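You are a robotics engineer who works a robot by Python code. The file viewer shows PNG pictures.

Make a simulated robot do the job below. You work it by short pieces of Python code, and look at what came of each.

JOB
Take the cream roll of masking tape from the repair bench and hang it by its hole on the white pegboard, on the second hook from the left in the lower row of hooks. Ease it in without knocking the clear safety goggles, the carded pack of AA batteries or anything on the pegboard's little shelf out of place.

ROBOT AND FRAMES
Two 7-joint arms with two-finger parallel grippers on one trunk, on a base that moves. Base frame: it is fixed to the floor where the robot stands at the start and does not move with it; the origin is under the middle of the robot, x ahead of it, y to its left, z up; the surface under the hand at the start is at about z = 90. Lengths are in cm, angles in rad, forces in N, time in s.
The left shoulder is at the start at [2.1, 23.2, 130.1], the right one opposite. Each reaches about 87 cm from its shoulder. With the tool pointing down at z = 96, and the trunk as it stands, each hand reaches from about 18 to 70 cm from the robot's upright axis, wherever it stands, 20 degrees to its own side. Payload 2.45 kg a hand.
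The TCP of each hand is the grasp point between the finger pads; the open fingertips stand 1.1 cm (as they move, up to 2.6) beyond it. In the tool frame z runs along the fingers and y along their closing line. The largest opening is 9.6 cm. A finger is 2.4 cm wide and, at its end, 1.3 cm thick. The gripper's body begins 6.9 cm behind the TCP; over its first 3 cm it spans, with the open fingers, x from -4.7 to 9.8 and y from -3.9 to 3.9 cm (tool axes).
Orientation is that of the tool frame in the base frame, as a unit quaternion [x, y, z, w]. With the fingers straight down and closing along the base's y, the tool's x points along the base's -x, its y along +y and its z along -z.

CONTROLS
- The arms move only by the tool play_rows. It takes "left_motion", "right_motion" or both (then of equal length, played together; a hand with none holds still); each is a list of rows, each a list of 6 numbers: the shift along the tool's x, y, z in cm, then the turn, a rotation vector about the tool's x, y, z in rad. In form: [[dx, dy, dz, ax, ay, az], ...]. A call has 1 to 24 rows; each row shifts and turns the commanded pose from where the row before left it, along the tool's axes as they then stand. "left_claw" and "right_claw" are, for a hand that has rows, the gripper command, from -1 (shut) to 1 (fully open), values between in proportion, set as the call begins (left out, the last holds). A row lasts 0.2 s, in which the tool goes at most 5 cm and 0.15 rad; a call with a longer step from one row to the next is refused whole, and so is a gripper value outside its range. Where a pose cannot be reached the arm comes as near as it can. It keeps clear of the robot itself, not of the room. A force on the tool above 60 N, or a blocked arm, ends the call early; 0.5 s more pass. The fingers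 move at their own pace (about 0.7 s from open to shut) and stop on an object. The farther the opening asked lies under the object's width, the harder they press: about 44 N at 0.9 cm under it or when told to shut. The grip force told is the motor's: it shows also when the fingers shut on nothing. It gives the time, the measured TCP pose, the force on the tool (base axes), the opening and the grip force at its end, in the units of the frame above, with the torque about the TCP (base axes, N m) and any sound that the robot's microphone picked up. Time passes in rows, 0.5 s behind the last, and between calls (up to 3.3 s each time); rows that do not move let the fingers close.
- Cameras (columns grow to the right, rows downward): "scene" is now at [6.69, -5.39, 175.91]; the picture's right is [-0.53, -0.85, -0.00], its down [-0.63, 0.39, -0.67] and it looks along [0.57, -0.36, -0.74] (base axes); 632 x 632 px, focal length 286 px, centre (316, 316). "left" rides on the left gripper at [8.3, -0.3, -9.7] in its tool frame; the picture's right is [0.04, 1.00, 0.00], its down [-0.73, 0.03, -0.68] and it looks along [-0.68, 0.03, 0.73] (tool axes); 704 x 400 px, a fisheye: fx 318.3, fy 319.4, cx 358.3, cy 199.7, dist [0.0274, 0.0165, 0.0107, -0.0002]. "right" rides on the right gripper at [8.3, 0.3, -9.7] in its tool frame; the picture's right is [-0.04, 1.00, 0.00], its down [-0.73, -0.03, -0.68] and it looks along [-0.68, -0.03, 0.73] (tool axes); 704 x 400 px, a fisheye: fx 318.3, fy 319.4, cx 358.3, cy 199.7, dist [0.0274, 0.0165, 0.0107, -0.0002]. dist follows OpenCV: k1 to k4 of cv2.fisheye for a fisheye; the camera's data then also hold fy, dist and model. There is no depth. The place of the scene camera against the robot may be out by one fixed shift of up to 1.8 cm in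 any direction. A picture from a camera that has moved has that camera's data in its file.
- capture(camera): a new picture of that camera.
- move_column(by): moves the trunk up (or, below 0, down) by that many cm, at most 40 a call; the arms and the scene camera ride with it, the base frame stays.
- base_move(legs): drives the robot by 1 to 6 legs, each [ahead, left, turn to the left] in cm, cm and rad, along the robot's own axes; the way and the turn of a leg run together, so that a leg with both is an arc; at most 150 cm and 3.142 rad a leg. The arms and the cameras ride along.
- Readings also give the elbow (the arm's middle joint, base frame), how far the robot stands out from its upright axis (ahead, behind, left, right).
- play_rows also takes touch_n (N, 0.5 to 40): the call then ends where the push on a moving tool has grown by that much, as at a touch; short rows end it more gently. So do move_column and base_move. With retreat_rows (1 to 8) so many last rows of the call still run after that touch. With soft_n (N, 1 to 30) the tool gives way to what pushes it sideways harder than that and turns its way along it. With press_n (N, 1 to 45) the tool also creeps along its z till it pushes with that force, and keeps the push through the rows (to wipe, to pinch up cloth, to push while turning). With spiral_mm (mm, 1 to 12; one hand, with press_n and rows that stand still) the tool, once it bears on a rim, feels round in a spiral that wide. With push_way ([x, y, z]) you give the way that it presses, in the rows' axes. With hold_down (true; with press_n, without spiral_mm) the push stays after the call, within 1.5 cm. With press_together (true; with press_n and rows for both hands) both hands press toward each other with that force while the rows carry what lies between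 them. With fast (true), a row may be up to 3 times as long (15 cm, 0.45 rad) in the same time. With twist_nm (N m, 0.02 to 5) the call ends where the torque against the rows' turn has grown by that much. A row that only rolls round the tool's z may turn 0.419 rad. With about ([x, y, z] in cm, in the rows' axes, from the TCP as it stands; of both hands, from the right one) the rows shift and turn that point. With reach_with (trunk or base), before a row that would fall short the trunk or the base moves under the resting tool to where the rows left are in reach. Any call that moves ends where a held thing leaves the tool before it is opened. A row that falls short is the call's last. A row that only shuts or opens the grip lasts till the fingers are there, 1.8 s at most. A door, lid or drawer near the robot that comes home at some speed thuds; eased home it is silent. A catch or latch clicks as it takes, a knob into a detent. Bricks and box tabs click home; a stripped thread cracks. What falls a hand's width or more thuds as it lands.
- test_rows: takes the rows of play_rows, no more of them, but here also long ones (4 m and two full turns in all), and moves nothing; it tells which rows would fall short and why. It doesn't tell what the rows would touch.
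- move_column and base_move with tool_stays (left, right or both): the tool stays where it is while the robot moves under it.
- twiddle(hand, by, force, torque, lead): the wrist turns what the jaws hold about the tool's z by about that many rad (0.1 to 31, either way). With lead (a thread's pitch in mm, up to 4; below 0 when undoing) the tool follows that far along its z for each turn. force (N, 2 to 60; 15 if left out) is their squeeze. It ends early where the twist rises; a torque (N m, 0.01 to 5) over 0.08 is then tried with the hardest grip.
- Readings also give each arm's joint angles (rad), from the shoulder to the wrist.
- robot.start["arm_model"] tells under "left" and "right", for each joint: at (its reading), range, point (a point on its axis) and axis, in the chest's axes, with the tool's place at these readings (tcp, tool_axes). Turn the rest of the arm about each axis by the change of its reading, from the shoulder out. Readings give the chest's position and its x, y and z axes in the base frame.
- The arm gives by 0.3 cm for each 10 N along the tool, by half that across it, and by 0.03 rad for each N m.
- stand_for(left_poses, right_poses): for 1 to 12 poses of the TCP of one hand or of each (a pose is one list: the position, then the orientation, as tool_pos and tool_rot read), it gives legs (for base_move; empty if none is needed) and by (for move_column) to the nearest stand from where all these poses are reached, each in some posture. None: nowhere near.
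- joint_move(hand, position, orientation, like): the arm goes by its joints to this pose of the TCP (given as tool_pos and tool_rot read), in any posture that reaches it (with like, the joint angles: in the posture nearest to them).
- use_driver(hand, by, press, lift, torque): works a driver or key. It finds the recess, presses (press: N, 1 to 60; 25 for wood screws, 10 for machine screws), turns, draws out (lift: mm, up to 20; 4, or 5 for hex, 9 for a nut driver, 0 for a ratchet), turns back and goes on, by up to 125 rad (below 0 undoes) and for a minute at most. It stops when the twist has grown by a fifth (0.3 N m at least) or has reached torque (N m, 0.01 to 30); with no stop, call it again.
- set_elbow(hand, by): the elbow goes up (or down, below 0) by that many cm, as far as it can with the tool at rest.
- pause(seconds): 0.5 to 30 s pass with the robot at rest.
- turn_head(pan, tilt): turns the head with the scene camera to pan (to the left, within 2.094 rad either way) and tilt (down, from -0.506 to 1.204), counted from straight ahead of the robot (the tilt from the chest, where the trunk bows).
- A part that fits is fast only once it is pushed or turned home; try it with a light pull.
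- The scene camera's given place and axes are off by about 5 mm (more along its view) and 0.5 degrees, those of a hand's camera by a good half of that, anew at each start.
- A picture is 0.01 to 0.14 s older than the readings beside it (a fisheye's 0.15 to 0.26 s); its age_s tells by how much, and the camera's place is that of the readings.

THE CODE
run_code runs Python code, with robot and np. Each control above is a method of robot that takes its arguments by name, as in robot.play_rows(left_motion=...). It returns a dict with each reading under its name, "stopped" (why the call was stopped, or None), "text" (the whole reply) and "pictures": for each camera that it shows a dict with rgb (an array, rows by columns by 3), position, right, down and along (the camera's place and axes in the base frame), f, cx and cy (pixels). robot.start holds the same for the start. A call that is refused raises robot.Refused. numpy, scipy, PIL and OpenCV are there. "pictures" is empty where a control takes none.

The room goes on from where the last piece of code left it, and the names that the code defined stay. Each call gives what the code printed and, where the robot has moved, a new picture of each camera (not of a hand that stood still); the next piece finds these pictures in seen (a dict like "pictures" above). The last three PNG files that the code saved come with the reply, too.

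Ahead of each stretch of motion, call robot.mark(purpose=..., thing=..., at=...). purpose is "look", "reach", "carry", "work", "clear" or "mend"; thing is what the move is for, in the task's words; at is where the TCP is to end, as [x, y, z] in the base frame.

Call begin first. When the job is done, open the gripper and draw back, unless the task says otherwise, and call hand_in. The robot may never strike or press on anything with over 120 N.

Request:
begin()

```text
The code runs in /workdir/runs/start0.
time: 0.0
left_tool_pos: [31.36, 0.52, 157.24]
left_tool_rot: [0.0, 1.0, 0.001, 0.0]
left_force: [0.5, 0.2, -0.4]
left_ft_torque: [-0.04, -0.02, 0.0]
left_finger_gap: 9.61
left_finger_force: 0.0
left_joint angles: [2.796, 0.084, -1.946, 1.042, -0.396, 2.009, -2.149]
left_elbow: [14.87, 23.31, 161.98]
right_tool_pos: [35.05, -28.67, 99.79]
right_tool_rot: [0.0, 1.0, 0.001, -0.001]
right_force: [-0.1, 1.3, -0.2]
right_ft_torque: [0.02, -0.02, -0.02]
right_finger_gap: 9.6
right_finger_force: 0.0
right_joint angles: [0.649, 1.094, -0.812, 2.241, -1.936, 1.717, -2.178]
right_elbow: [14.38, -52.39, 116.91]
trunk travel left (down, up): [-46.7, 9.9]
robot x, y, heading: [-0.12, 0.01, -0.001]
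stands out: [40.2, 27.5, 30.9, 60.8]
chest position: [0.4, -0.33, 130.11]
chest axes: [[1.0, 0.0, -0.0073], [0.0, 1.0, 0.0022], [0.0073, -0.0022, 1.0]]
head pan, tilt: [-0.562, 0.827]
at 0 s; pictures: scene, right, left
```

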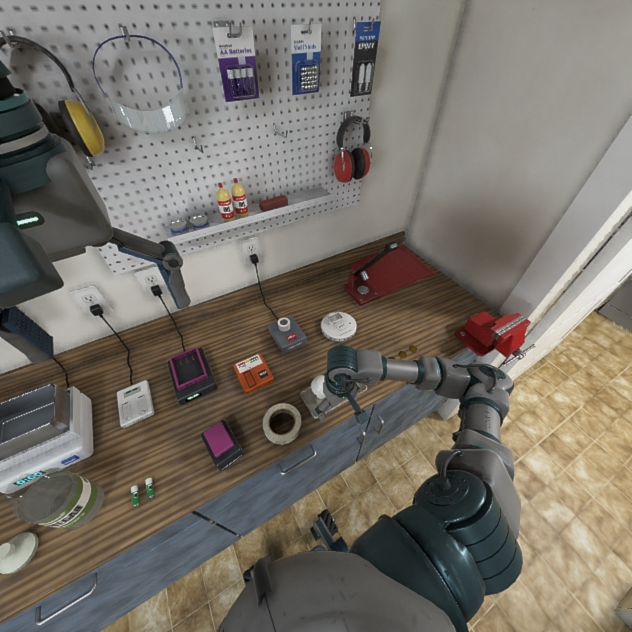

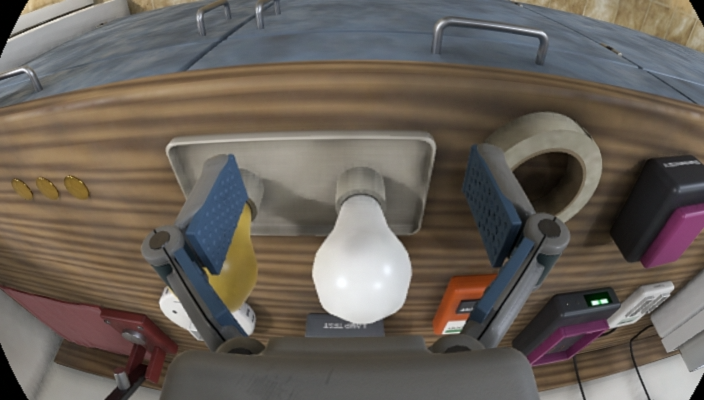

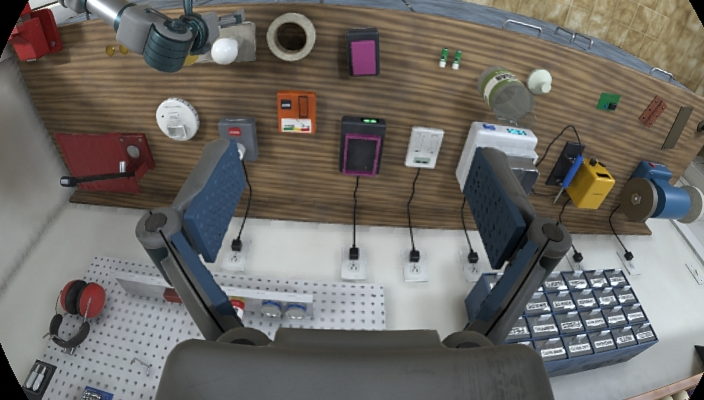

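```python
from PIL import Image
import cv2, os
print(os.getcwd())
print(robot.start.keys())
P=robot.start['pictures']
for k,v in P.items():
    print(k,{a:(b if a!='rgb' else b.shape) for a,b in v.items()})
def zoom(p,box,s,name):
    im=Image.fromarray(p['rgb']).crop(box)
    im=im.resize((int(im.width*s),int(im.height*s)),Image.BICUBIC); im.save(name)
zoom(P['scene'],(0,0,400,300),3.2,'a.png')
zoom(P['scene'],(220,360,380,480),7,'b.png')
zoom(P['left'],(0,200,440,400),3,'c.png')
print(robot.start['arm_model'])
```

```text
/workdir/runs/start0
dict_keys(['stopped', 'text', 'time', 'left_tool_pos', 'left_tool_rot', 'left_force', 'left_ft_torque', 'left_finger_gap', 'left_finger_force', 'left_joint angles', 'left_elbow', 'right_tool_pos', 'right_tool_rot', 'right_force', 'right_ft_torque', 'right_finger_gap', 'right_finger_force', 'right_joint angles', 'right_elbow', 'trunk travel left (down, up)', 'robot x, y, heading', 'stands out', 'chest position', 'chest axes', 'head pan, tilt', 'pictures', 'arm_model'])
scene {'position': array([  6.69,  -5.39, 175.91]), 'right': array([-5.329e-01, -8.462e-01, -5.000e-04]), 'down': array([-0.6251,  0.3941, -0.6738]), 'along': array([ 0.5703, -0.3587, -0.7389]), 'f': 286.0, 'cx': 316.0, 'cy': 316.0, 'age_s': 0.019, 'rgb': (632, 632, 3)}
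right {'position': array([ 26.7 , -28.38, 109.6 ]), 'right': array([0.0399, 0.9992, 0.0016]), 'down': array([ 0.7339, -0.0304,  0.6786]), 'along': array([ 0.678 , -0.0258, -0.7345]), 'f': 318.3, 'cx': 358.3, 'cy': 199.7, 'fy': 319.4, 'dist': array([ 0.0274,  0.0165,  0.0107, -0.0002]), 'model': 'fisheye', 'age_s': 0.193, 'rgb': (400, 704, 3)}
left {'position': array([ 23.19,   0.39, 166.94]), 'right': array([-4.160e-02,  9.991e-01, -4.000e-04]), 'down': array([0.7338, 0.0309, 0.6786]), 'along': array([ 0.6781,  0.028 , -0.7345]), 'f': 318.3, 'cx': 358.3, 'cy': 199.7, 'fy': 319.4, 'dist': array([ 0.0274,  0.0165,  0.0107, -0.0002]), 'model': 'fisheye', 'age_s': 0.241, 'rgb': (400, 704, 3)}
{'left': {'at': [2.79532, 0.0843, -1.94691, 1.04249, -0.39671, 2.00818, -2.14833], 'range': [[-1.15192, 2.96706], [-0.40143, 2.56563], [-2.56563, 2.56563], [0.03491, 2.51327], [-2.86234, 2.86234], [-2.00713, 2.00713], [-3.00197, 3.00197]], 'point': [[1.67, 16.43, 0.09], [1.67, 23.53, 0.07], [5.12, 24.41, 9.73], [14.32, 23.66, 32.12], [19.61, 17.64, 39.03], [30.18, 1.33, 48.32], [30.23, 1.31, 42.82]], 'axis': [[0.0, -1.0, 0.0022], [-0.9415, 0.0008, 0.3369], [-0.3357, -0.0862, -0.938], [0.8653, 0.3652, -0.3433], [-0.4907, 0.7571, -0.4314], [0.8377, 0.5461, 0.0057], [-0.0095, 0.0041, 0.9999]], 'slides': [False, False, False, False, False, False, False], 'tcp': [30.37, 1.24, 27.66], 'tool_axes': [[-1.0, -0.0002, -0.0095], [-0.0002, 1.0, -0.0041], [0.0095, -0.0041, -0.9999]]}, 'right': {'at': [0.64891, 1.09502, -0.8121, 2.24013, -1.93522, 1.71828, -2.17852], 'range': [[-1.15192, 2.96706], [-0.40143, 2.56563], [-2.56563, 2.56563], [0.03491, 2.51327], [-2.86234, 2.86234], [-2.00713, 2.00713], [-3.00197, 3.00197]], 'point': [[1.67, -15.85, 0.16], [1.67, -22.95, 0.18], [4.52, -32.11, -3.55], [14.05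, -52.48, -12.55], [22.2, -45.74, -12.08], [34.34, -28.23, -8.87], [34.38, -28.25, -14.37]], 'axis': [[0.0, -1.0, 0.0022], [-0.7952, -0.0013, -0.6064], [0.2777, -0.8898, -0.3622], [0.2062, -0.313, 0.9271], [0.5635, 0.8126, 0.149], [-0.8209, 0.571, -0.0091], [0.0087, -0.0034, -1.0]], 'slides': [False, False, False, False, False, False, False], 'tcp': [34.52, -28.3, -29.53], 'tool_axes': [[-1.0, -0.0001, -0.0087], [0.0, 1.0, -0.0034], [0.0087, -0.0034, -1.0]]}}
at 0 s; pictures: a.png, b.png, c.png
```

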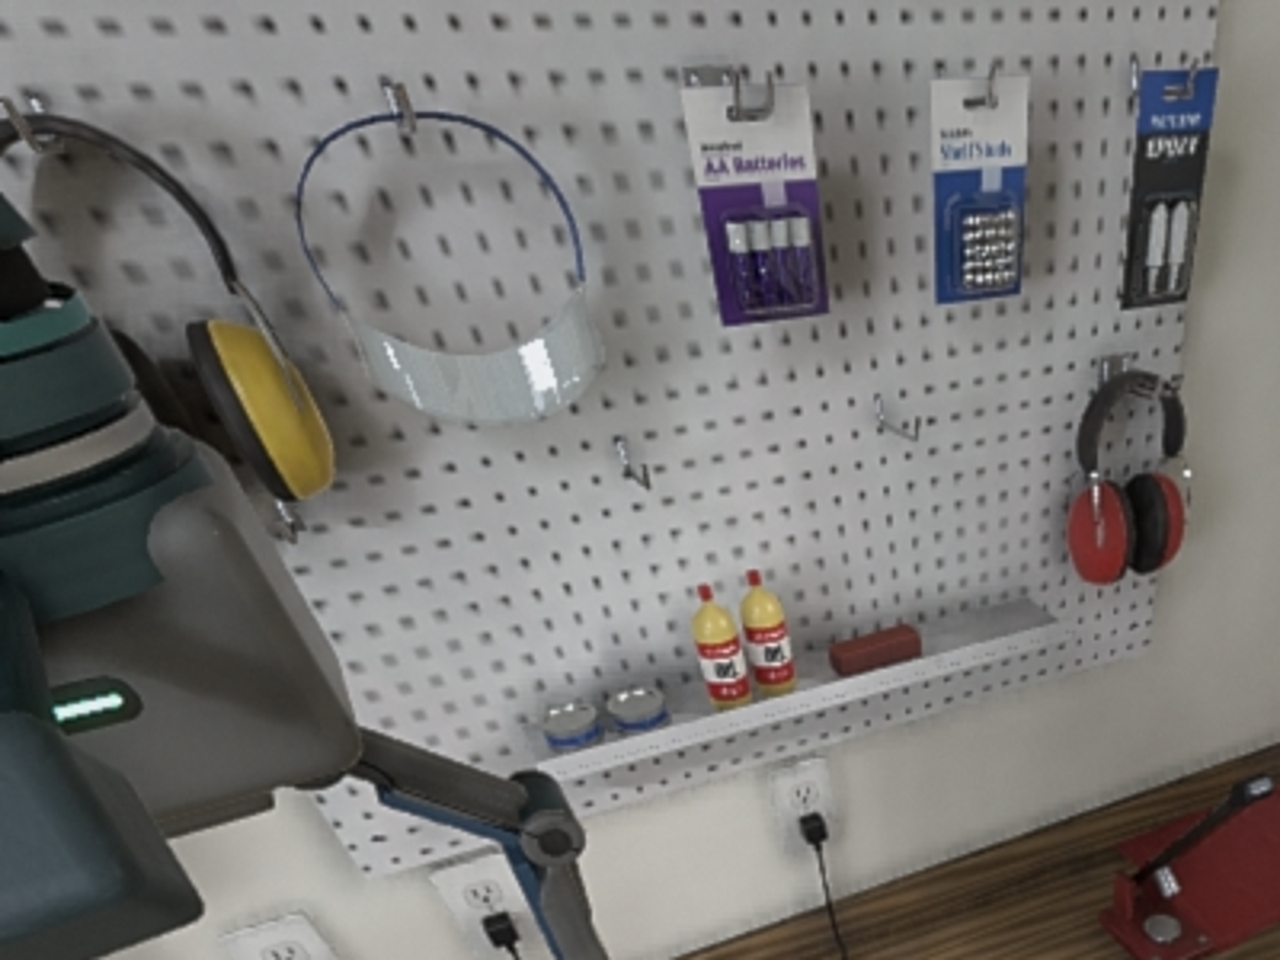

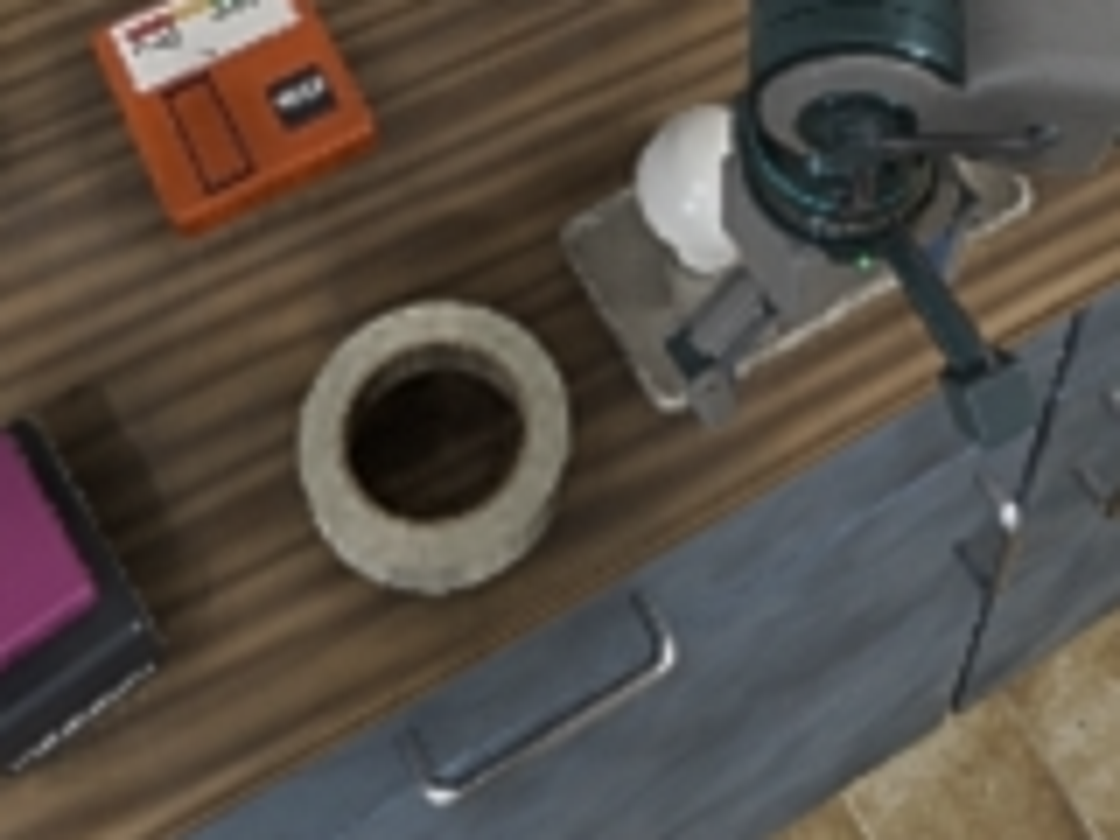

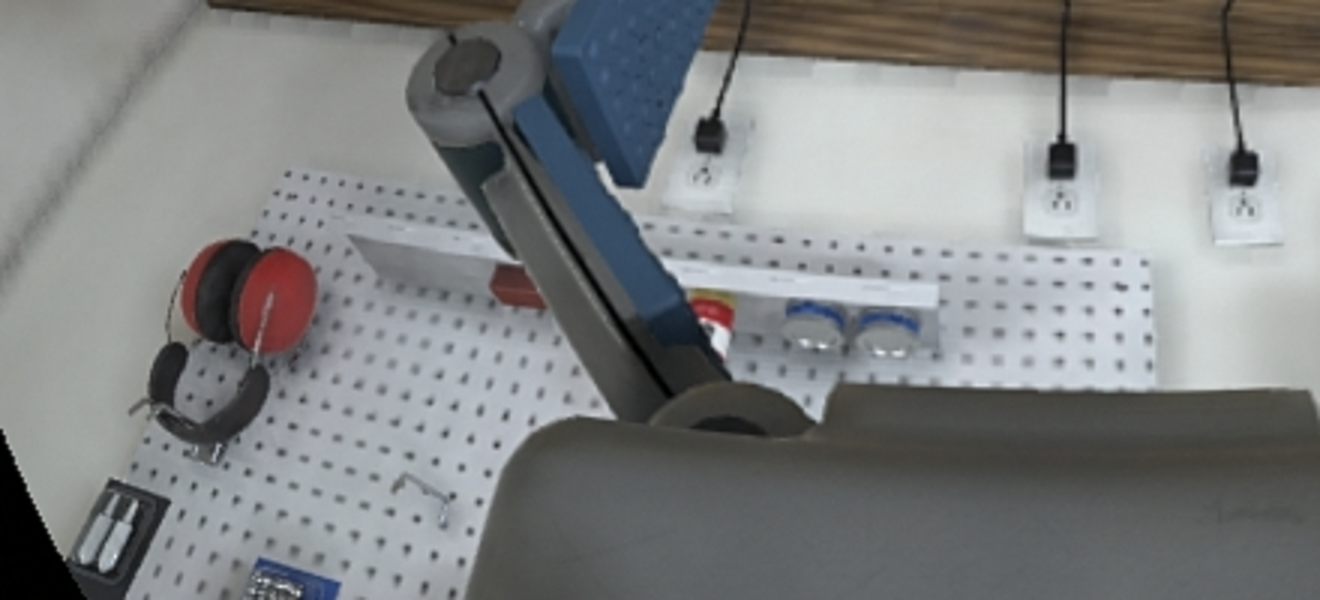

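```python
from scipy.spatial.transform import Rotation as R
def ray(p,u,v):
    if p.get('model')=='fisheye':
        K=np.array([[p['f'],0,p['cx']],[0,p['fy'],p['cy']],[0,0,1.]])
        xd=(u-p['cx'])/p['f']; yd=(v-p['cy'])/p['fy']; td=np.hypot(xd,yd); k=p['dist']; t=td
        for _ in range(20):
            t=td/(1+k[0]*t**2+k[1]*t**4+k[2]*t**6+k[3]*t**8)
        s=np.sin(t)/max(td,1e-9); d=np.array([xd*s,yd*s,np.cos(t)])
    else:
        d=np.array([(u-p['cx'])/p['f'],(v-p['cy'])/p['f'],1.])
    w=d[0]*np.array(p['right'])+d[1]*np.array(p['down'])+d[2]*np.array(p['along'])
    return np.array(p['position'],float),w/np.linalg.norm(w)
def proj(p,X):
    X=np.atleast_2d(X)-p['position']
    x,y,z=X@p['right'],X@p['down'],X@p['along']
    if p.get('model')=='fisheye':
        r=np.hypot(x,y); t=np.arctan2(r,z); k=p['dist']; td=t*(1+k[0]*t**2+k[1]*t**4+k[2]*t**6+k[3]*t**8)
        return np.c_[p['cx']+p['f']*td*x/np.maximum(r,1e-9),p['cy']+p['fy']*td*y/np.maximum(r,1e-9)]
    return np.c_[p['cx']+p['f']*x/z,p['cy']+p['f']*y/z]
def onplane(p,u,v,ax,val):
    o,d=ray(p,u,v); return o+d*(val-o[ax])/d[ax]
def tri(*rs):
    A=np.zeros((3,3));b=np.zeros(3)
    for o,d in rs:
        M=np.eye(3)-np.outer(d,d);A+=M;b+=M@o
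    X=np.linalg.solve(A,b)
    return X.round(2),[round(float(np.linalg.norm((np.eye(3)-np.outer(d,d))@(X-o))),2) for o,d in rs]
S,L,Rr=P['scene'],P['left'],P['right']
np.set_printoptions(precision=2,suppress=True)
def sc(u,v): return ray(S,u/3.2-0.5+0.16,v/3.2-0.5+0.16)
def lc(u,v): return ray(L,u/3-0.33,200+v/3-0.33)
print('board bl',tri(sc(365,875),lc(1150,254)))
print('board br',tri(sc(1150,655),lc(283,170)))
print('hook3 base',tri(sc(881,421),lc(445,495)))
print('hook3 top',tri(sc(878,398),lc(444,522)))
print('hook3 bend',tri(sc(916,437),lc(405,477)))
print('hook3 tip',tri(sc(918,416),lc(393,492)))
print('plug',tri(sc(813,828),lc(710,133)))
print('tin1',tri(sc(570,716),lc(887,340)))
print('tin2',tri(sc(636,702),lc(815,332)))
zoom(L,(255,0,335,75),12,'a.png')
zoom(Rr,(460,90,640,250),6,'b.png')
```

```text
board bl (array([ 93.36,   9.67, 122.79]), [0.04, 0.04])
board br (array([ 93.28, -80.61, 120.43]), [0.55, 0.55])
hook3 base (array([ 95.54, -47.17, 149.78]), [0.46, 0.46])
hook3 top (array([ 97.86, -48.08, 151.24]), [0.21, 0.21])
hook3 bend (array([ 90.04, -47.73, 150.05]), [0.08, 0.08])
hook3 tip (array([ 89.37, -47.78, 151.7 ]), [0.2, 0.2])
plug (array([ 96.1 , -33.31, 109.36]), [0.13, 0.13])
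tin1 (array([ 93.39, -11.91, 131.95]), [0.13, 0.13])
tin2 (array([ 93.16, -17.87, 131.74]), [0.09, 0.09])
at 0 s; pictures: a.png, b.png
```

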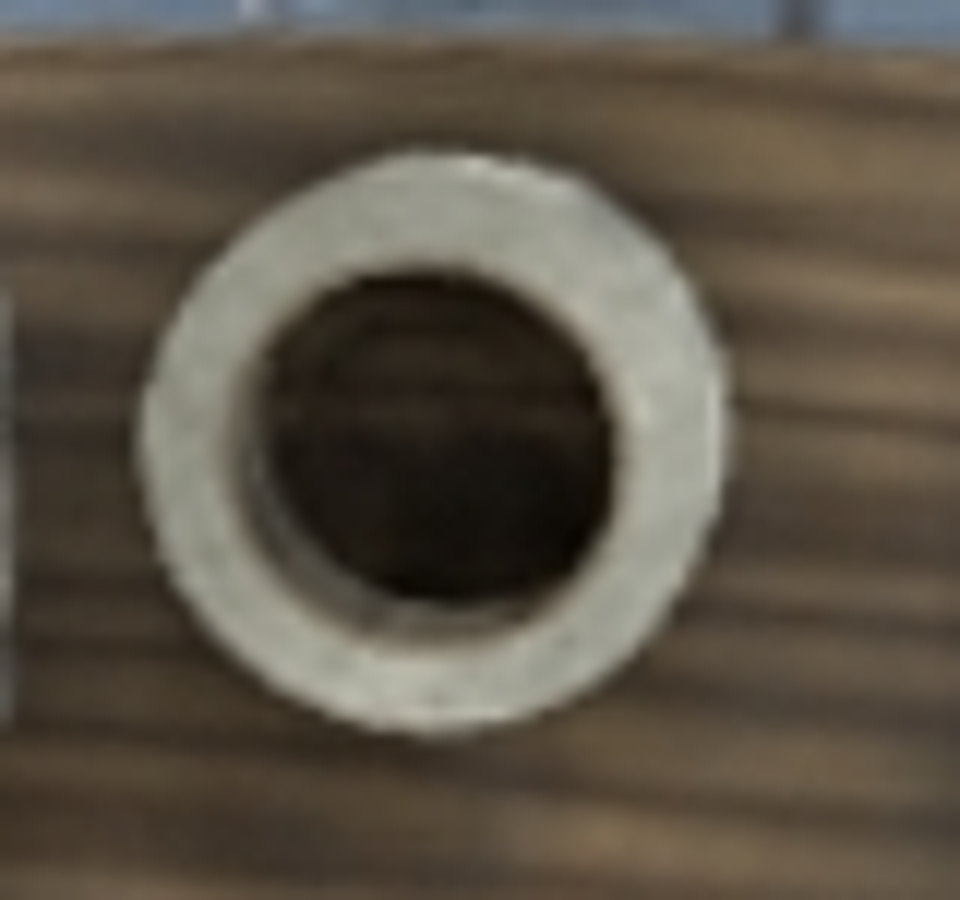

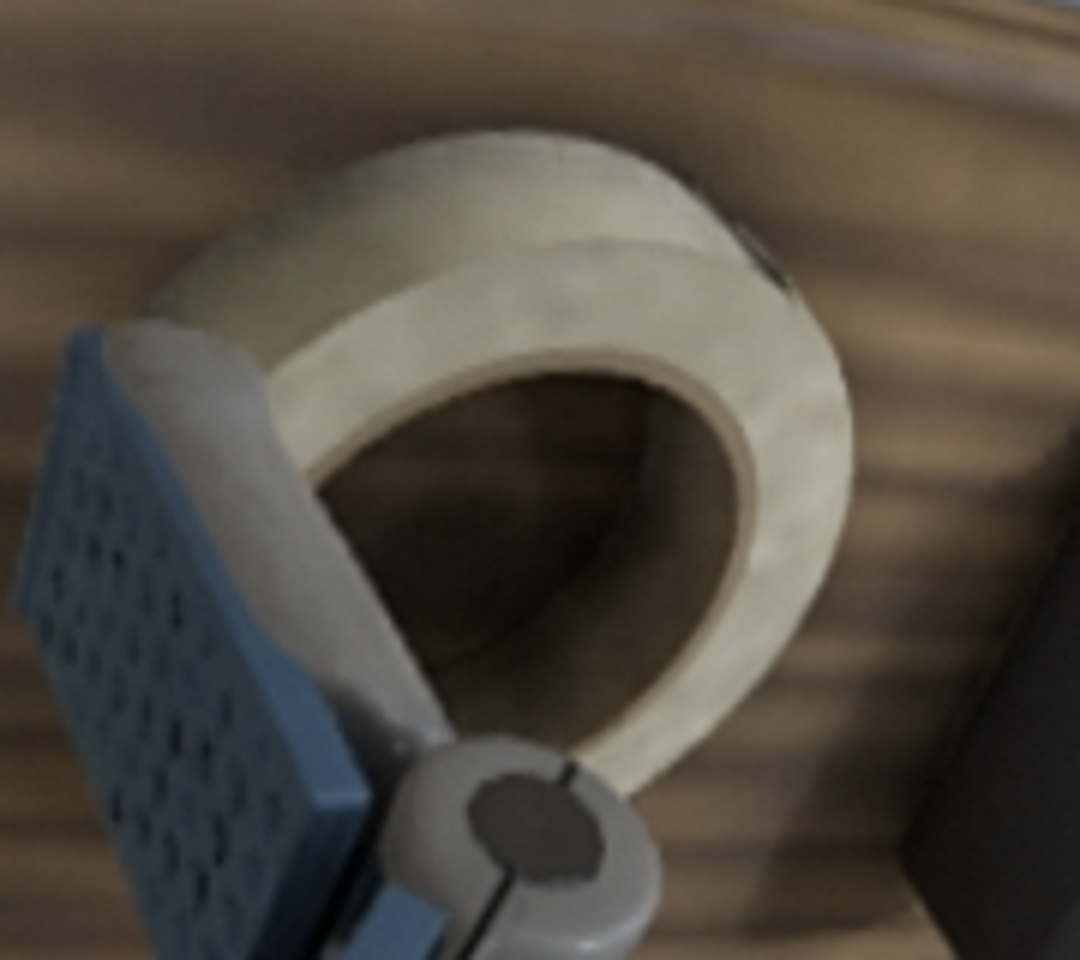

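```python
from scipy.optimize import least_squares
def unz(pts,box,s): return [((u+0.5)/s-0.5+box[0],(v+0.5)/s-0.5+box[1]) for u,v in pts]
Ro=unz([(272,376),(330,330),(420,282),(520,249),(600,240),(700,250),(770,283),(825,340),(853,430),(845,520),(800,620),(740,695),(640,792)],(460,90),6)
Ri=unz([(320,488),(400,428),(480,390),(570,372),(650,382),(710,425),(738,490),(725,580),(680,655),(590,750)],(460,90),6)
Rb=unz([(150,305),(230,235),(330,178),(430,141),(520,129),(600,141),(670,178)],(460,90),6)
Rbi=unz([(440,668),(520,625),(590,552),(635,470),(645,410)],(460,90),6)
Lo=unz([(138,440),(200,272),(320,178),(440,149),(570,178),(680,280),(731,420),(690,580),(570,700),(430,737),(290,700),(180,590)],(255,0),12)
Li=unz([(236,440),(290,315),(420,270),(550,315),(615,440),(570,580),(430,640),(290,580)],(255,0),12)
So=unz([(298,440),(335,350),(440,298),(530,335),(572,430),(540,535),(440,592),(340,545)],(220,360),7)
Si=unz([(345,435),(370,370),(435,343),(500,367),(525,430),(500,495),(435,522),(370,497)],(220,360),7)
def res(q,det=False):
    cx,cy,zt,zb,ro,ri=q; out=[]
    for p,pts,z,r,w in [(Rr,Ro,zt,ro,1),(Rr,Ri,zt,ri,1),(Rr,Rb,zb,ro,1),(Rr,Rbi,zb,ri,.5)]:
        for u,v in pts:
            X=onplane(p,u,v,2,z); out.append(w*(np.hypot(X[0]-cx,X[1]-cy)-r))
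    return np.array(out)
def circ(p,pts,z):
    X=np.array([onplane(p,u,v,2,z) for u,v in pts])
    s=least_squares(lambda q:np.hypot(X[:,0]-q[0],X[:,1]-q[1])-q[2],[*X[:,:2].mean(0),5]); return s.x,np.abs(s.fun).max().round(2)
for z in [92.5,93.6,94.8]:
    print(z)
    for n,p,a,b in [('R',Rr,Ro,Ri),('L',L,Lo,Li),('S',S,So,Si)]: print(' ',n,circ(p,a,z),circ(p,b,z))
for zb in [89,89.5,90,90.5]:
    s=least_squares(lambda q:res([q[0],q[1],q[2],zb,q[3],q[4]]),[38,-15,94,5.5,3.8]);print(zb,s.x,np.abs(s.fun).max())
for n,u,v in [('h1',287,520),('h2top',620,441),('h2base',625,468),('h2bend',647,487),('h2tip',645,464),('h3top',878,398),('h3base',881,421),('h3bend',916,437),('h3tip',918,416)]:
    print(n,[onplane(S,u/3.2-.34,v/3.2-.34,0,x) for x in (88,95)])
```

```text
92.5
  R (array([ 42.15, -14.49,   5.65]), np.float64(0.11)) (array([ 42.25, -14.47,   3.86]), np.float64(0.1))
  L (array([ 41.6 , -14.55,   5.87]), np.float64(0.2)) (array([ 41.74, -14.7 ,   3.77]), np.float64(0.06))
  S (array([ 40.62, -14.83,   5.97]), np.float64(0.34)) (array([ 40.93, -14.93,   3.85]), np.float64(0.15))
93.6
  R (array([ 41.16, -15.38,   5.28]), np.float64(0.1)) (array([ 41.25, -15.37,   3.61]), np.float64(0.1))
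  L (array([ 41.33, -14.33,   5.79]), np.float64(0.19)) (array([ 41.46, -14.48,   3.71]), np.float64(0.06))
  S (array([ 40.17, -14.7 ,   5.89]), np.float64(0.34)) (array([ 40.48, -14.8 ,   3.79]), np.float64(0.15))
94.8
  R (array([ 40.07, -16.36,   4.89]), np.float64(0.1)) (array([ 40.16, -16.34,   3.34]), np.float64(0.09))
  L (array([ 41.03, -14.09,   5.69]), np.float64(0.19)) (array([ 41.17, -14.24,   3.65]), np.float64(0.06))
  S (array([ 39.68, -14.57,   5.81]), np.float64(0.33)) (array([ 39.98, -14.66,   3.74]), np.float64(0.14))
89 [ 42.9  -13.84  91.71   5.93   4.  ] 0.18670023940593694
89.5 [ 42.51 -14.19  92.15   5.78   3.91] 0.1821686777833098
90 [ 42.12 -14.54  92.58   5.64   3.81] 0.17763711766095636
90.5 [ 41.72 -14.89  93.02   5.49   3.71] 0.17310555803352168
h1 [array([ 88.  ,   0.72, 152.9 ]), array([ 95.  ,   1.25, 150.92])]
h2top [array([ 88.  , -21.94, 154.16]), array([ 95.  , -23.36, 152.28])]
h2base [array([ 88.  , -21.75, 152.37]), array([ 95.  , -23.16, 150.35])]
h2bend [array([ 88.  , -22.99, 150.85]), array([ 95.  , -24.51, 148.69])]
h2tip [array([ 88. , -23.3, 152.4]), array([ 95.  , -24.84, 150.37])]
h3top [array([ 88.  , -43.38, 154.09]), array([ 95.  , -46.65, 152.22])]
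h3base [array([ 88.  , -43.46, 152.42]), array([ 95.  , -46.74, 150.4 ])]
h3bend [array([ 88.  , -46.66, 150.76]), array([ 95.  , -50.22, 148.59])]
h3tip [array([ 88.  , -46.99, 152.3 ]), array([ 95.  , -50.58, 150.26])]
at 0 s; pictures: none, as the robot has not moved
```

```python
def rect(p,x0,yr,zr,s,name=None):
    ys=np.arange(yr[0],yr[1],-1/s); zs=np.arange(zr[0],zr[1],-1/s)
    Y,Z=np.meshgrid(ys,zs); uv=proj(p,np.c_[np.full(Y.size,x0),Y.ravel(),Z.ravel()]).astype(np.float32)
    im=cv2.remap(p['rgb'],uv[:,0].reshape(Y.shape),uv[:,1].reshape(Y.shape),cv2.INTER_CUBIC)
    if name: Image.fromarray(im).save(name)
    return im
rect(S,95,(20,-90),(195,115),11,'a.png')
zoom(S,(240,440,420,620),5,'b.png')
print('bench edge',onplane(S,300,448,2,90),onplane(S,100,565,2,90),onplane(Rr,350,62,2,90))
print('base thing',[onplane(S,322,512,2,z) for z in (0,10,20,30)])
print('cab bottom',onplane(S,240,536,2,10),onplane(S,355,461,2,10),onplane(S,240,536,2,0))
print('bottle tops',onplane(S,220,183,0,92),onplane(S,235,178,0,92))
qdown=[0,1,0,0]
Rf=R.from_euler('y',-np.pi/2)*R.from_quat(qdown); print(Rf.as_matrix(),Rf.as_quat())
for y in (-18.5,-28):
  for x in (86,88,90,92,94):
    r=robot.stand_for(right_poses=[[x,y,147,*Rf.as_quat()],[x,y,150,*Rf.as_quat()]]); print(y,x,r['text'] if r else r)
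```

```text
bench edge [ 32.19 -15.98  90.  ] [34.47 35.03 90.  ] [ 33.1  -29.12  90.  ]
base thing [array([ 25.84, -20.97,   0.  ]), array([ 24.75, -20.09,  10.  ]), array([ 23.67, -19.2 ,  20.  ]), array([ 22.58, -18.32,  30.  ])]
cab bottom [37.19 16.96 10.  ] [ 34.44 -47.5   10.  ] [39.02 18.3   0.  ]
bottle tops [ 92.   -26.55 141.01] [ 92.   -31.18 141.41]
[[-0.  0.  1.]
 [ 0.  1.  0.]
 [-1.  0. -0.]] [0.   0.71 0.   0.71]
-18.5 86 legs: [[0.0, 0.0, 1.047]]
by: 0.0
-18.5 88 legs: [[0.0, 0.0, 1.047]]
by: 0.0
-18.5 90 legs: [[0.0, 0.0, 1.047]]
by: 0.0
-18.5 92 legs: [[0.0, -7.5, 0.0], [0.0, 0.0, 1.047]]
by: 0.0
-18.5 94 legs: [[7.5, 0.0, 0.0], [0.0, 0.0, 1.571]]
by: 0.0
-28 86 legs: [[0.0, 0.0, 1.047]]
by: 0.0
-28 88 legs: [[0.0, 0.0, 1.047]]
by: 0.0
-28 90 legs: [[0.0, -7.5, 0.0], [0.0, 0.0, 1.047]]
by: 0.0
-28 92 legs: [[0.0, -15.0, 0.0], [0.0, 0.0, 1.047]]
by: 0.0
-28 94 legs: [[7.5, -7.5, 0.0], [0.0, 0.0, 1.571]]
by: 0.0
at 0 s; pictures: scene, a.png, b.png
```

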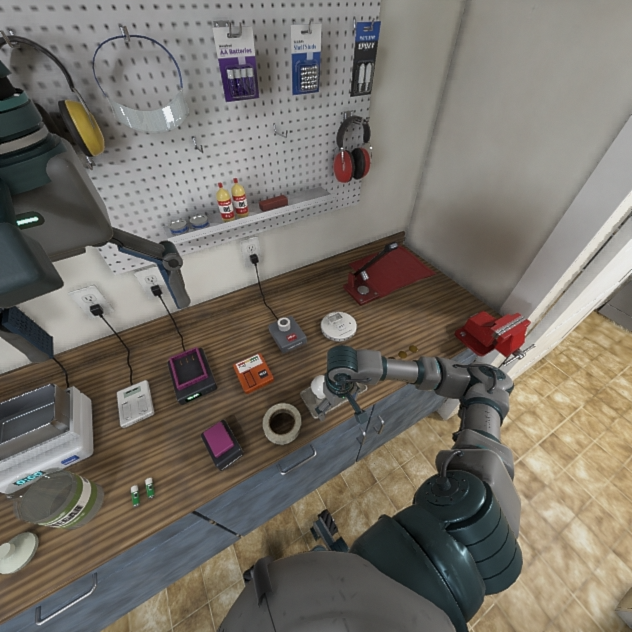

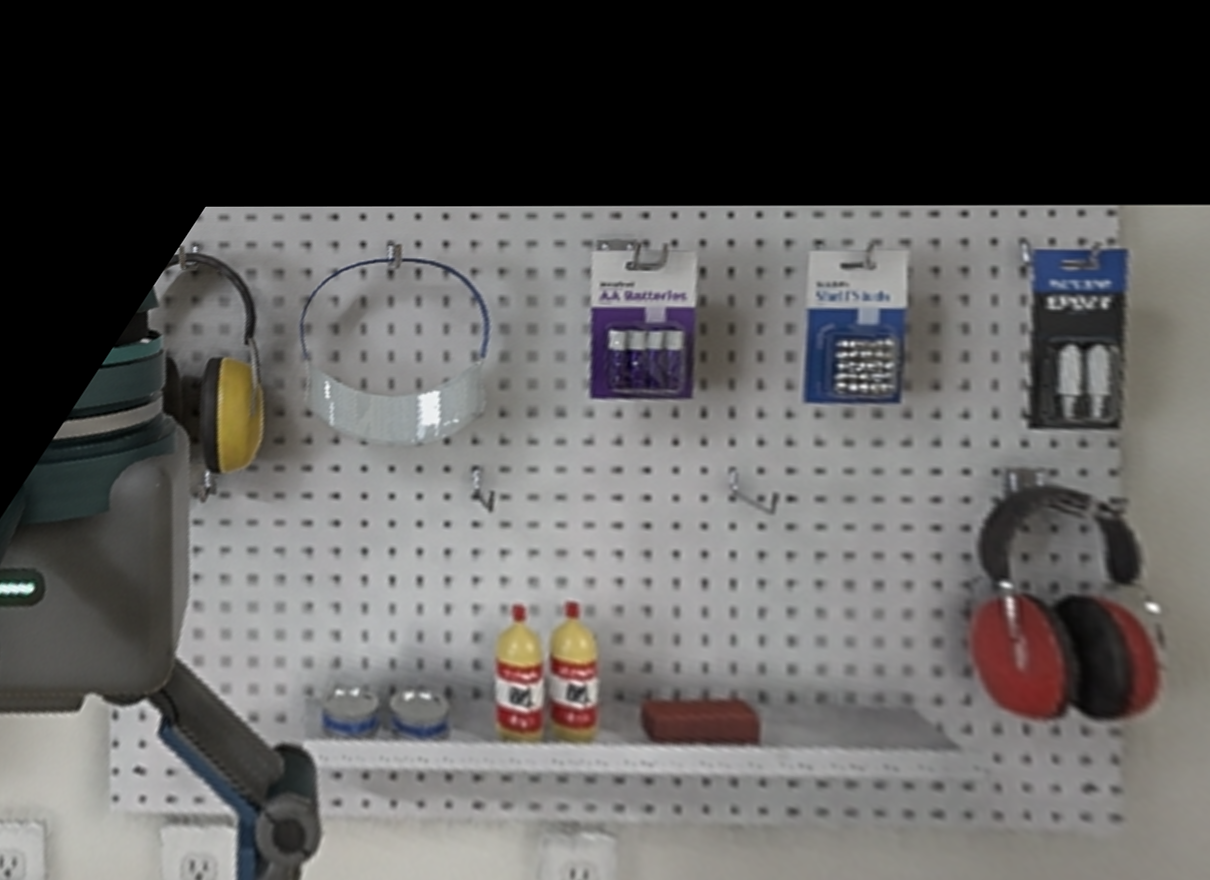

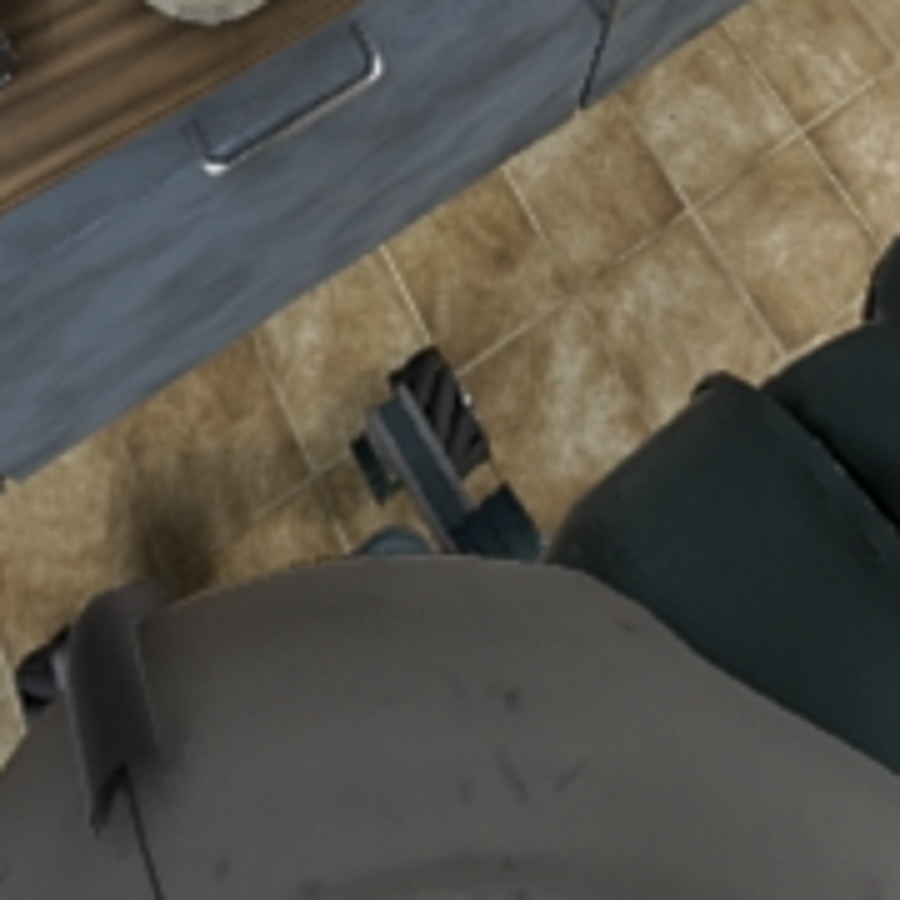

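```python
print('tray',[onplane(Rr,u,v,2,91.3) for u,v in [(436,140),(424,232),(166,143)]])
print('bulb',tri(ray(Rr,362,273),ray(L,225,50)))
# hole grid
from scipy import ndimage as ni
im=rect(S,95,(20,-90),(195,115),11).astype(float).mean(2)
g=ni.gaussian_filter(im,3)-ni.gaussian_filter(im,9)
mn=(g==ni.minimum_filter(g,15))&(g<-8)
vv,uu=np.nonzero(mn)
def okk(u,v):
    return (280<u<950 and 455<v<595 and not(460<u<505 and v<520) and not (720<u<790 and v<520)) or (500<u<580 and 210<v<455) or (720<u<795 and 210<v<455) or (930<u<1010 and 210<v<455) or (230<u<480 and 595<v<675) or (620<u<950 and 595<v<680)
H=[(u,v) for u,v in zip(uu,vv) if okk(u,v)]
X=np.array([[95,20-u/11,195-v/11] for u,v in H]); uv=proj(S,X)
print(len(H))
def model(q,ij,pitch):
    x0,y0,z0,yaw,roll=q
    e=np.array([np.sin(yaw),np.cos(yaw),roll]); f=np.array([0,-roll,1])
    return np.array([x0,y0,z0])+pitch*(ij[:,:1]*e+ij[:,1:]*f)
Ha=np.array(H,float); k=np.argmin(np.hypot(Ha[:,0]-590,Ha[:,1]-525))
ij=np.c_[np.round(-(Ha[:,0]-Ha[k,0])/28.5),np.round(-(Ha[:,1]-Ha[k,1])/28.15)]
for pitch in (2.5,2.54):
    s=least_squares(lambda q:(proj(S,model(q,ij,pitch))-uv).ravel(),[94,X[k,1],X[k,2],0.04,0],loss='soft_l1',f_scale=.5)
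    print(pitch,np.round(s.x,4).tolist(),np.median(np.abs(s.fun)))
AM=robot.start['arm_model']['right']
pts=np.array(AM['point']); print('links',np.linalg.norm(pts[3]-pts[1]),np.linalg.norm(pts[5]-pts[3]),np.linalg.norm(np.array(AM['tcp'])-pts[5]))
def fk(q):
    T=np.eye(4); P_=[]
    for i in range(7):
        a=np.array(AM['axis'][i]);p=np.array(AM['point'][i]); P_.append((T@np.r_[p,1])[:3])
        Rm=R.from_rotvec(a/np.linalg.norm(a)*(q[i]-AM['at'][i])).as_matrix(); M=np.eye(4);M[:3,:3]=Rm;M[:3,3]=p-Rm@p; T=T@M
    return (T@np.r_[AM['tcp'],1])[:3],T[:3,:3]@np.array(AM['tool_axes']).T,np.array(P_)
for e in (0.04,0.3,0.5,0.7,0.9):
    q=list(AM['at']);q[3]=e; _,_,pp=fk(q); print(e,np.linalg.norm(pp[5]-pp[1]))
```

```text
tray [array([ 38.27, -23.49,  91.3 ]), array([ 47.68, -23.4 ,  91.3 ]), array([ 37.24, -43.18,  91.3 ])]
bulb (array([ 42.34, -28.61,  98.88]), [0.18, 0.18])
250
2.5 [92.9891, -32.9201, 147.9006, 0.0427, -0.006] 0.13055658530305436
2.54 [94.3699, -33.3606, 147.4524, 0.0427, -0.006] 0.13055658590326402
links 34.45777415910668 31.832200677929887 20.660902690831303
0.04 66.11865725217612
0.3 66.1785489056583
0.5 65.46520903396782
0.7 64.09884423671024
0.9 62.093177956934795
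at 0 s; pictures: none, as the robot has not moved
```

```python
from scipy.spatial.transform import Slerp
last=robot.start
def cur(): return np.array(last['right_tool_pos'],float),R.from_quat(last['right_tool_rot'])
def torows(p0,R0,poses):
    rows=[]
    for p,Rn in poses:
        rows.append([*map(float,R0.inv().apply(p-p0)),*map(float,(R0.inv()*Rn).as_rotvec())]); p0,R0=p,Rn
    return rows
def bez(cp,t):
    cp=[np.array(c,float) for c in cp]
    while len(cp)>1: cp=[a*(1-t)+b*t for a,b in zip(cp[:-1],cp[1:])]
    return cp[0]
def ease(n,a=.25):
    t=(np.arange(n)+.5)/n; v=np.minimum(1,np.minimum(t,1-t)/a+.12); return np.cumsum(v)/v.sum()
def path(cp,R0,R1,n):
    sl=Slerp([0,1],R.concatenate([R0,R1])); return [(bez(cp,t),sl(min(t,1))) for t in ease(n)]
psi=np.radians(70)
Rg=R.from_euler('z',-psi)*R.from_quat(qdown)
C=np.array([42.1,-14.5]); ty=Rg.apply([0,1,0]); G=np.r_[C-4.75*ty[:2],93.0]; print(G,ty)
def Rhang(roll_deg,yaw=-0.043):
    a=np.radians(roll_deg); z=np.array([1.,0,0]); x=np.array([0,np.cos(a),np.sin(a)])
    return R.from_euler('z',yaw)*R.from_matrix(np.c_[x,np.cross(z,x),z])
CP=np.array(robot.start['chest position']); CA=np.array(robot.start['chest axes'])
lo,hi=np.array(AM['range']).T
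def ik(p,Rn,q0):
    pc=CA@(p-CP); Rc=CA@Rn.as_matrix()
    def f(q):
        a,b,_=fk(q); return np.r_[a-pc,30*R.from_matrix(b@Rc.T).as_rotvec(),.3*(q-q0)]
    s=least_squares(f,np.clip(q0,lo+1e-3,hi-1e-3),bounds=(lo,hi)); return s.x,np.abs(s.fun[:6]).max()
p0,R0=cur()
for roll in (45,):
    Rh=Rhang(roll); Pf=np.array([89.6-6,-19.6,146.0])
    poses=path([p0,G+[0,0,6]],R0,Rg,3)+[(G,Rg)]+path([G,G+[0,0,22],[55,-20,144],Pf-[12,0,0]],Rg,Rh,14)+[(Pf-[6,0,0],Rh),(Pf,Rh),(Pf+[1.5,0,0],Rh),(Pf-[0,0,3],Rh)]
    q=np.array(last['right_joint angles'])
    for p,Rn in poses:
        q,e=ik(p,Rn,q); print(p,q,round(e,2))
    print(robot.test_rows(right_motion=torows(p0,R0,poses))['text'])
```

```text
[ 37.64 -16.12  93.  ] [0.94 0.34 0.  ]
[ 35.84 -24.83  99.55] [ 0.66  0.95 -0.82  2.21 -2.    1.8  -1.75] 0.0
[ 36.85 -19.96  99.24] [ 0.66  0.76 -0.82  2.16 -2.09  1.92 -1.23] 0.0
[ 37.64 -16.12  99.  ] [ 0.66  0.61 -0.81  2.11 -2.17  2.   -0.84] 0.0
[ 37.64 -16.12  93.  ] [ 0.57  0.62 -0.87  2.04 -2.28  1.86 -0.9 ] 0.0
[ 37.66 -16.13  94.55] [ 0.58  0.63 -0.85  2.08 -2.27  1.86 -0.86] 0.0
[ 37.9  -16.18  97.84] [ 0.58  0.65 -0.79  2.17 -2.26  1.88 -0.8 ] 0.0
[ 38.69 -16.35 102.96] [ 0.61  0.67 -0.7   2.27 -2.23  1.9  -0.71] 0.0
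[ 40.26 -16.66 109.18] [ 0.68  0.67 -0.59  2.34 -2.2   1.93 -0.63] 0.0
[ 42.46 -17.06 115.35] [ 0.78  0.65 -0.51  2.36 -2.18  1.95 -0.56] 0.0
[ 45.19 -17.52 121.34] [ 0.88  0.62 -0.45  2.32 -2.2   1.94 -0.52] 0.0
[ 48.39 -18.01 127.  ] [ 0.98  0.59 -0.42  2.26 -2.26  1.91 -0.5 ] 0.0
[ 51.99 -18.49 132.19] [ 1.07  0.56 -0.42  2.17 -2.36  1.84 -0.49] 0.0
[ 55.89 -18.92 136.76] [ 1.14  0.52 -0.43  2.06 -2.48  1.74 -0.48] 0.0
[ 60.04 -19.28 140.58] [ 1.2   0.47 -0.45  1.94 -2.62  1.61 -0.46] 0.0
[ 64.35 -19.53 143.51] [ 1.23  0.42 -0.47  1.81 -2.77  1.45 -0.41] 0.0
[ 68.02 -19.62 145.16] [ 1.3   0.44 -0.6   1.68 -2.86  1.27 -0.24] 0.0
[ 70.44 -19.62 145.82] [ 1.47  0.55 -0.91  1.59 -2.86  1.13  0.07] 0.01
[ 71.6 -19.6 146. ] [ 1.59  0.59 -1.12  1.54 -2.86  1.06  0.26] 0.01
[ 77.6 -19.6 146. ] [ 1.62  0.47 -1.15  1.24 -2.86  0.88  0.21] 0.0
[ 83.6 -19.6 146. ] [ 1.68  0.29 -1.17  0.81 -2.82  0.65  0.13] 0.01
[ 85.1 -19.6 146. ] [ 1.7   0.22 -1.17  0.65 -2.79  0.57  0.08] 0.0
[ 83.6 -19.6 143. ] [ 1.66  0.33 -1.27  0.87 -2.86  0.64  0.27] 0.01
every row is in reach
at 0 s; pictures: scene
```

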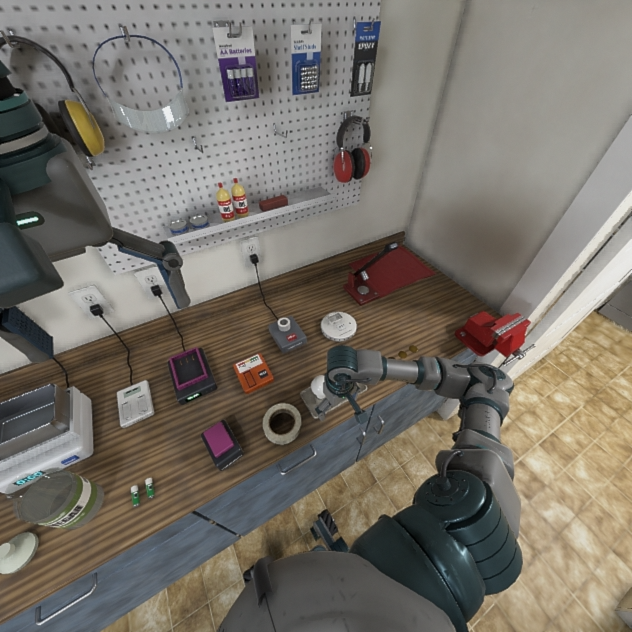

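```python
def play(poses,**k):
    global last
    p0,R0=cur(); rows=torows(p0,R0,poses); a=np.array(rows)
    print('max step',np.linalg.norm(a[:,:3],axis=1).max().round(2),np.linalg.norm(a[:,3:],axis=1).max().round(3))
    last=robot.play_rows(right_motion=rows,**k); print(last['text']); return last
robot.mark(purpose='reach',thing='cream roll of masking tape',at=[float(v) for v in G])
p0,R0=cur()
play(path([p0,[35.8,-19,100],G+[0,0,4.3]],R0,Rg,12),right_claw=0.0);
```

```text
max step 1.72 0.126
time: 3.3
left_tool_pos: [31.46, 0.54, 157.26]
left_tool_rot: [0.0, 1.0, 0.002, -0.001]
left_force: [0.0, -0.5, 0.1]
left_ft_torque: [0.02, -0.02, -0.01]
left_finger_gap: 9.61
left_finger_force: 0.0
left_joint angles: [2.794, 0.079, -1.946, 1.038, -0.396, 2.011, -2.147]
left_elbow: [15.14, 23.18, 162.21]
right_tool_pos: [37.35, -16.18, 97.57]
right_tool_rot: [0.571, 0.821, 0.0, 0.0]
right_force: [0.2, 0.3, 0.1]
right_ft_torque: [0.03, 0.03, -0.02]
right_finger_gap: 4.79
right_finger_force: 0.0
right_joint angles: [0.843, 0.733, -1.084, 2.122, -2.053, 1.794, -0.723]
right_elbow: [23.59, -44.43, 112.93]
right joints allow a turn about the tool's z of: [3.84, -2.443]
trunk travel left (down, up): [-46.7, 9.9]
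robot x, y, heading: [-0.12, 0.01, -0.001]
stands out: [42.3, 27.5, 30.9, 51.9]
chest position: [0.57, -0.14, 129.96]
chest axes: [[1.0, 0.0, -0.0076], [0.0, 1.0, 0.0014], [0.0076, -0.0014, 1.0]]
head pan, tilt: [-0.562, 0.827]
at 3 s; pictures: scene, right
```

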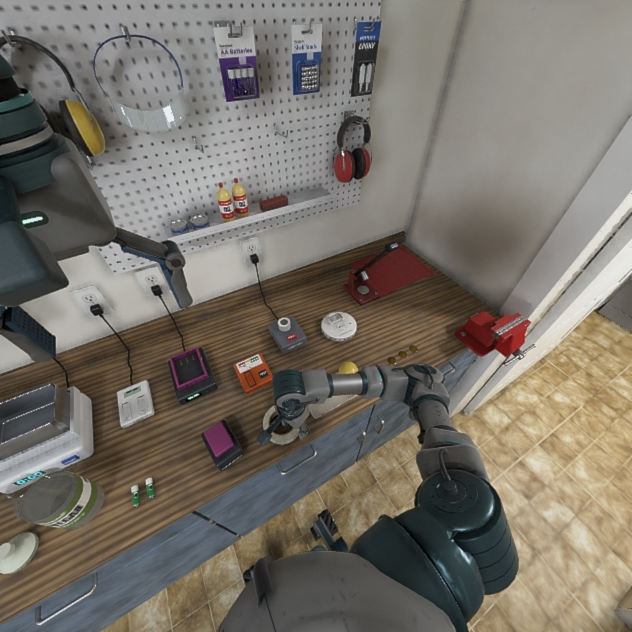

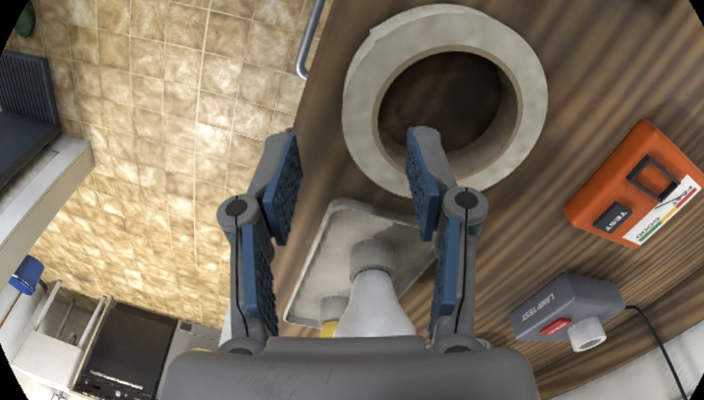

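```python
R2=seen['right']; S2=seen['scene']
def overlay(p,box,s,curves,name):
    im=np.array(Image.fromarray(p['rgb']).crop(box).resize((int((box[2]-box[0])*s),int((box[3]-box[1])*s)),Image.BICUBIC))
    for X,c in curves:
        for u,v in proj(p,X): cv2.circle(im,(int(round((u-box[0]+.5)*s-.5)),int(round((v-box[1]+.5)*s-.5))),2,c,-1)
    Image.fromarray(im).save(name)
th=np.linspace(0,2*np.pi,48,endpoint=False)
def ring(c,z,r): return np.c_[c[0]+r*np.cos(th),c[1]+r*np.sin(th),np.full(th.size,z)]
overlay(R2,(320,0,570,220),4.5,[(ring(C,92.58,5.64),(255,0,0)),(ring(C,92.58,3.81),(255,0,0)),(ring(C,90,3.81),(0,255,0))],'a.png')
```

```text
at 3 s; pictures: a.png
```

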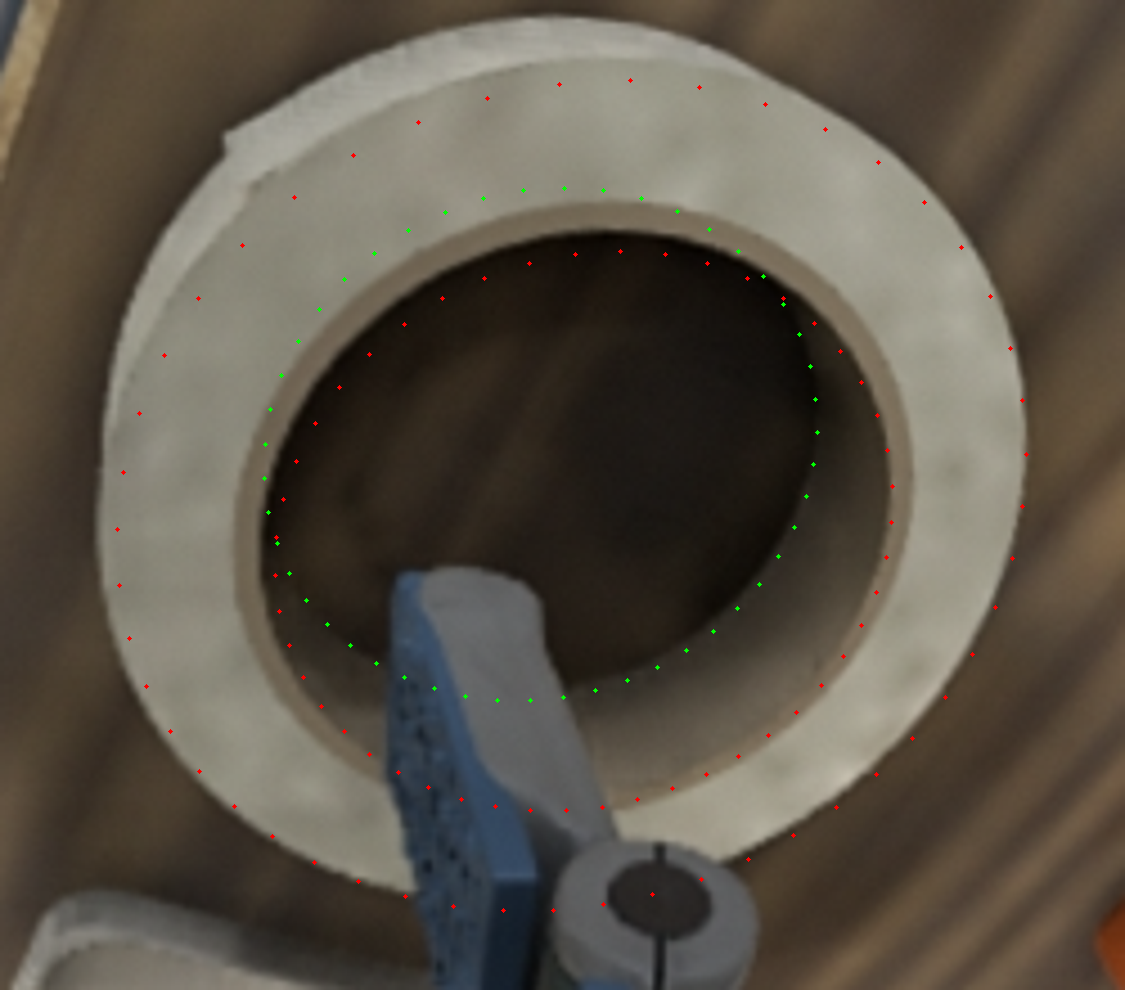

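```python
b=(320,0)
R2o=unz([(250,185),(380,108),(520,65),(640,57),(780,82),(900,155),(990,270),(1027,440),(995,590),(900,740),(760,845),(380,885),(240,820),(140,700),(98,530),(125,370),(175,270)],b,4.5)
R2i=unz([(262,540),(290,425),(370,320),(480,252),(610,229),(730,252),(830,325),(890,470),(870,600),(790,712),(660,790),(350,735),(285,650)],b,4.5)
R2bi=unz([(815,400),(795,510),(730,600),(640,665),(580,685)],b,4.5)
def res2(q):
    cx,cy,zt,zb,ro,ri=q; out=[]
    for p,pts,z,r,w in [(Rr,Ro,zt,ro,1),(Rr,Ri,zt,ri,1),(Rr,Rb,zb,ro,1),(Rr,Rbi,zb,ri,.5),(R2,R2o,zt,ro,1),(R2,R2i,zt,ri,1),(R2,R2bi,zb,ri,.5)]:
        for u,v in pts:
            X=onplane(p,u,v,2,z); out.append(w*(np.hypot(X[0]-cx,X[1]-cy)-r))
    return np.array(out)
s=least_squares(res2,[42,-14.5,92.6,90,5.6,3.8]);print(s.x,np.abs(s.fun).max())
tape=s.x.copy()
assert abs(tape[3]-90)<.6 and np.hypot(*(tape[:2]-C))<.7
C=tape[:2]; rm=(tape[4]+tape[5])/2-0.08
G=np.r_[C-rm*ty[:2],max(tape[3],90)+2.85]; print(G)
robot.mark(purpose='reach',thing='cream roll of masking tape',at=[float(v) for v in G])
# rows go on from the commanded pose
cmd=[np.array([37.64,-16.12,97.3]),Rg]
print(cur()[0],cmd[0])
```

```text
[ 42.05 -14.42  92.52  90.     5.68   3.83] 0.25656139627025265
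[ 37.66 -16.02  92.85]
[ 37.35 -16.18  97.57] [ 37.64 -16.12  97.3 ]
at 3 s; pictures: none, as the robot has not moved
```

```python
r=robot.capture(camera='right'); print(r['text']); print(r.keys()); print(R2['position'],r['pictures']['right']['position'], last['pictures'].keys(), last['pictures'].get('right',{}).get('position'))
```

```text
taken
dict_keys(['stopped', 'text', 'taken', 'pictures'])
[ 34.88  -8.38 107.23] [ 34.88  -8.38 107.23] dict_keys([]) None
at 3 s; pictures: none, as the robot has not moved
```

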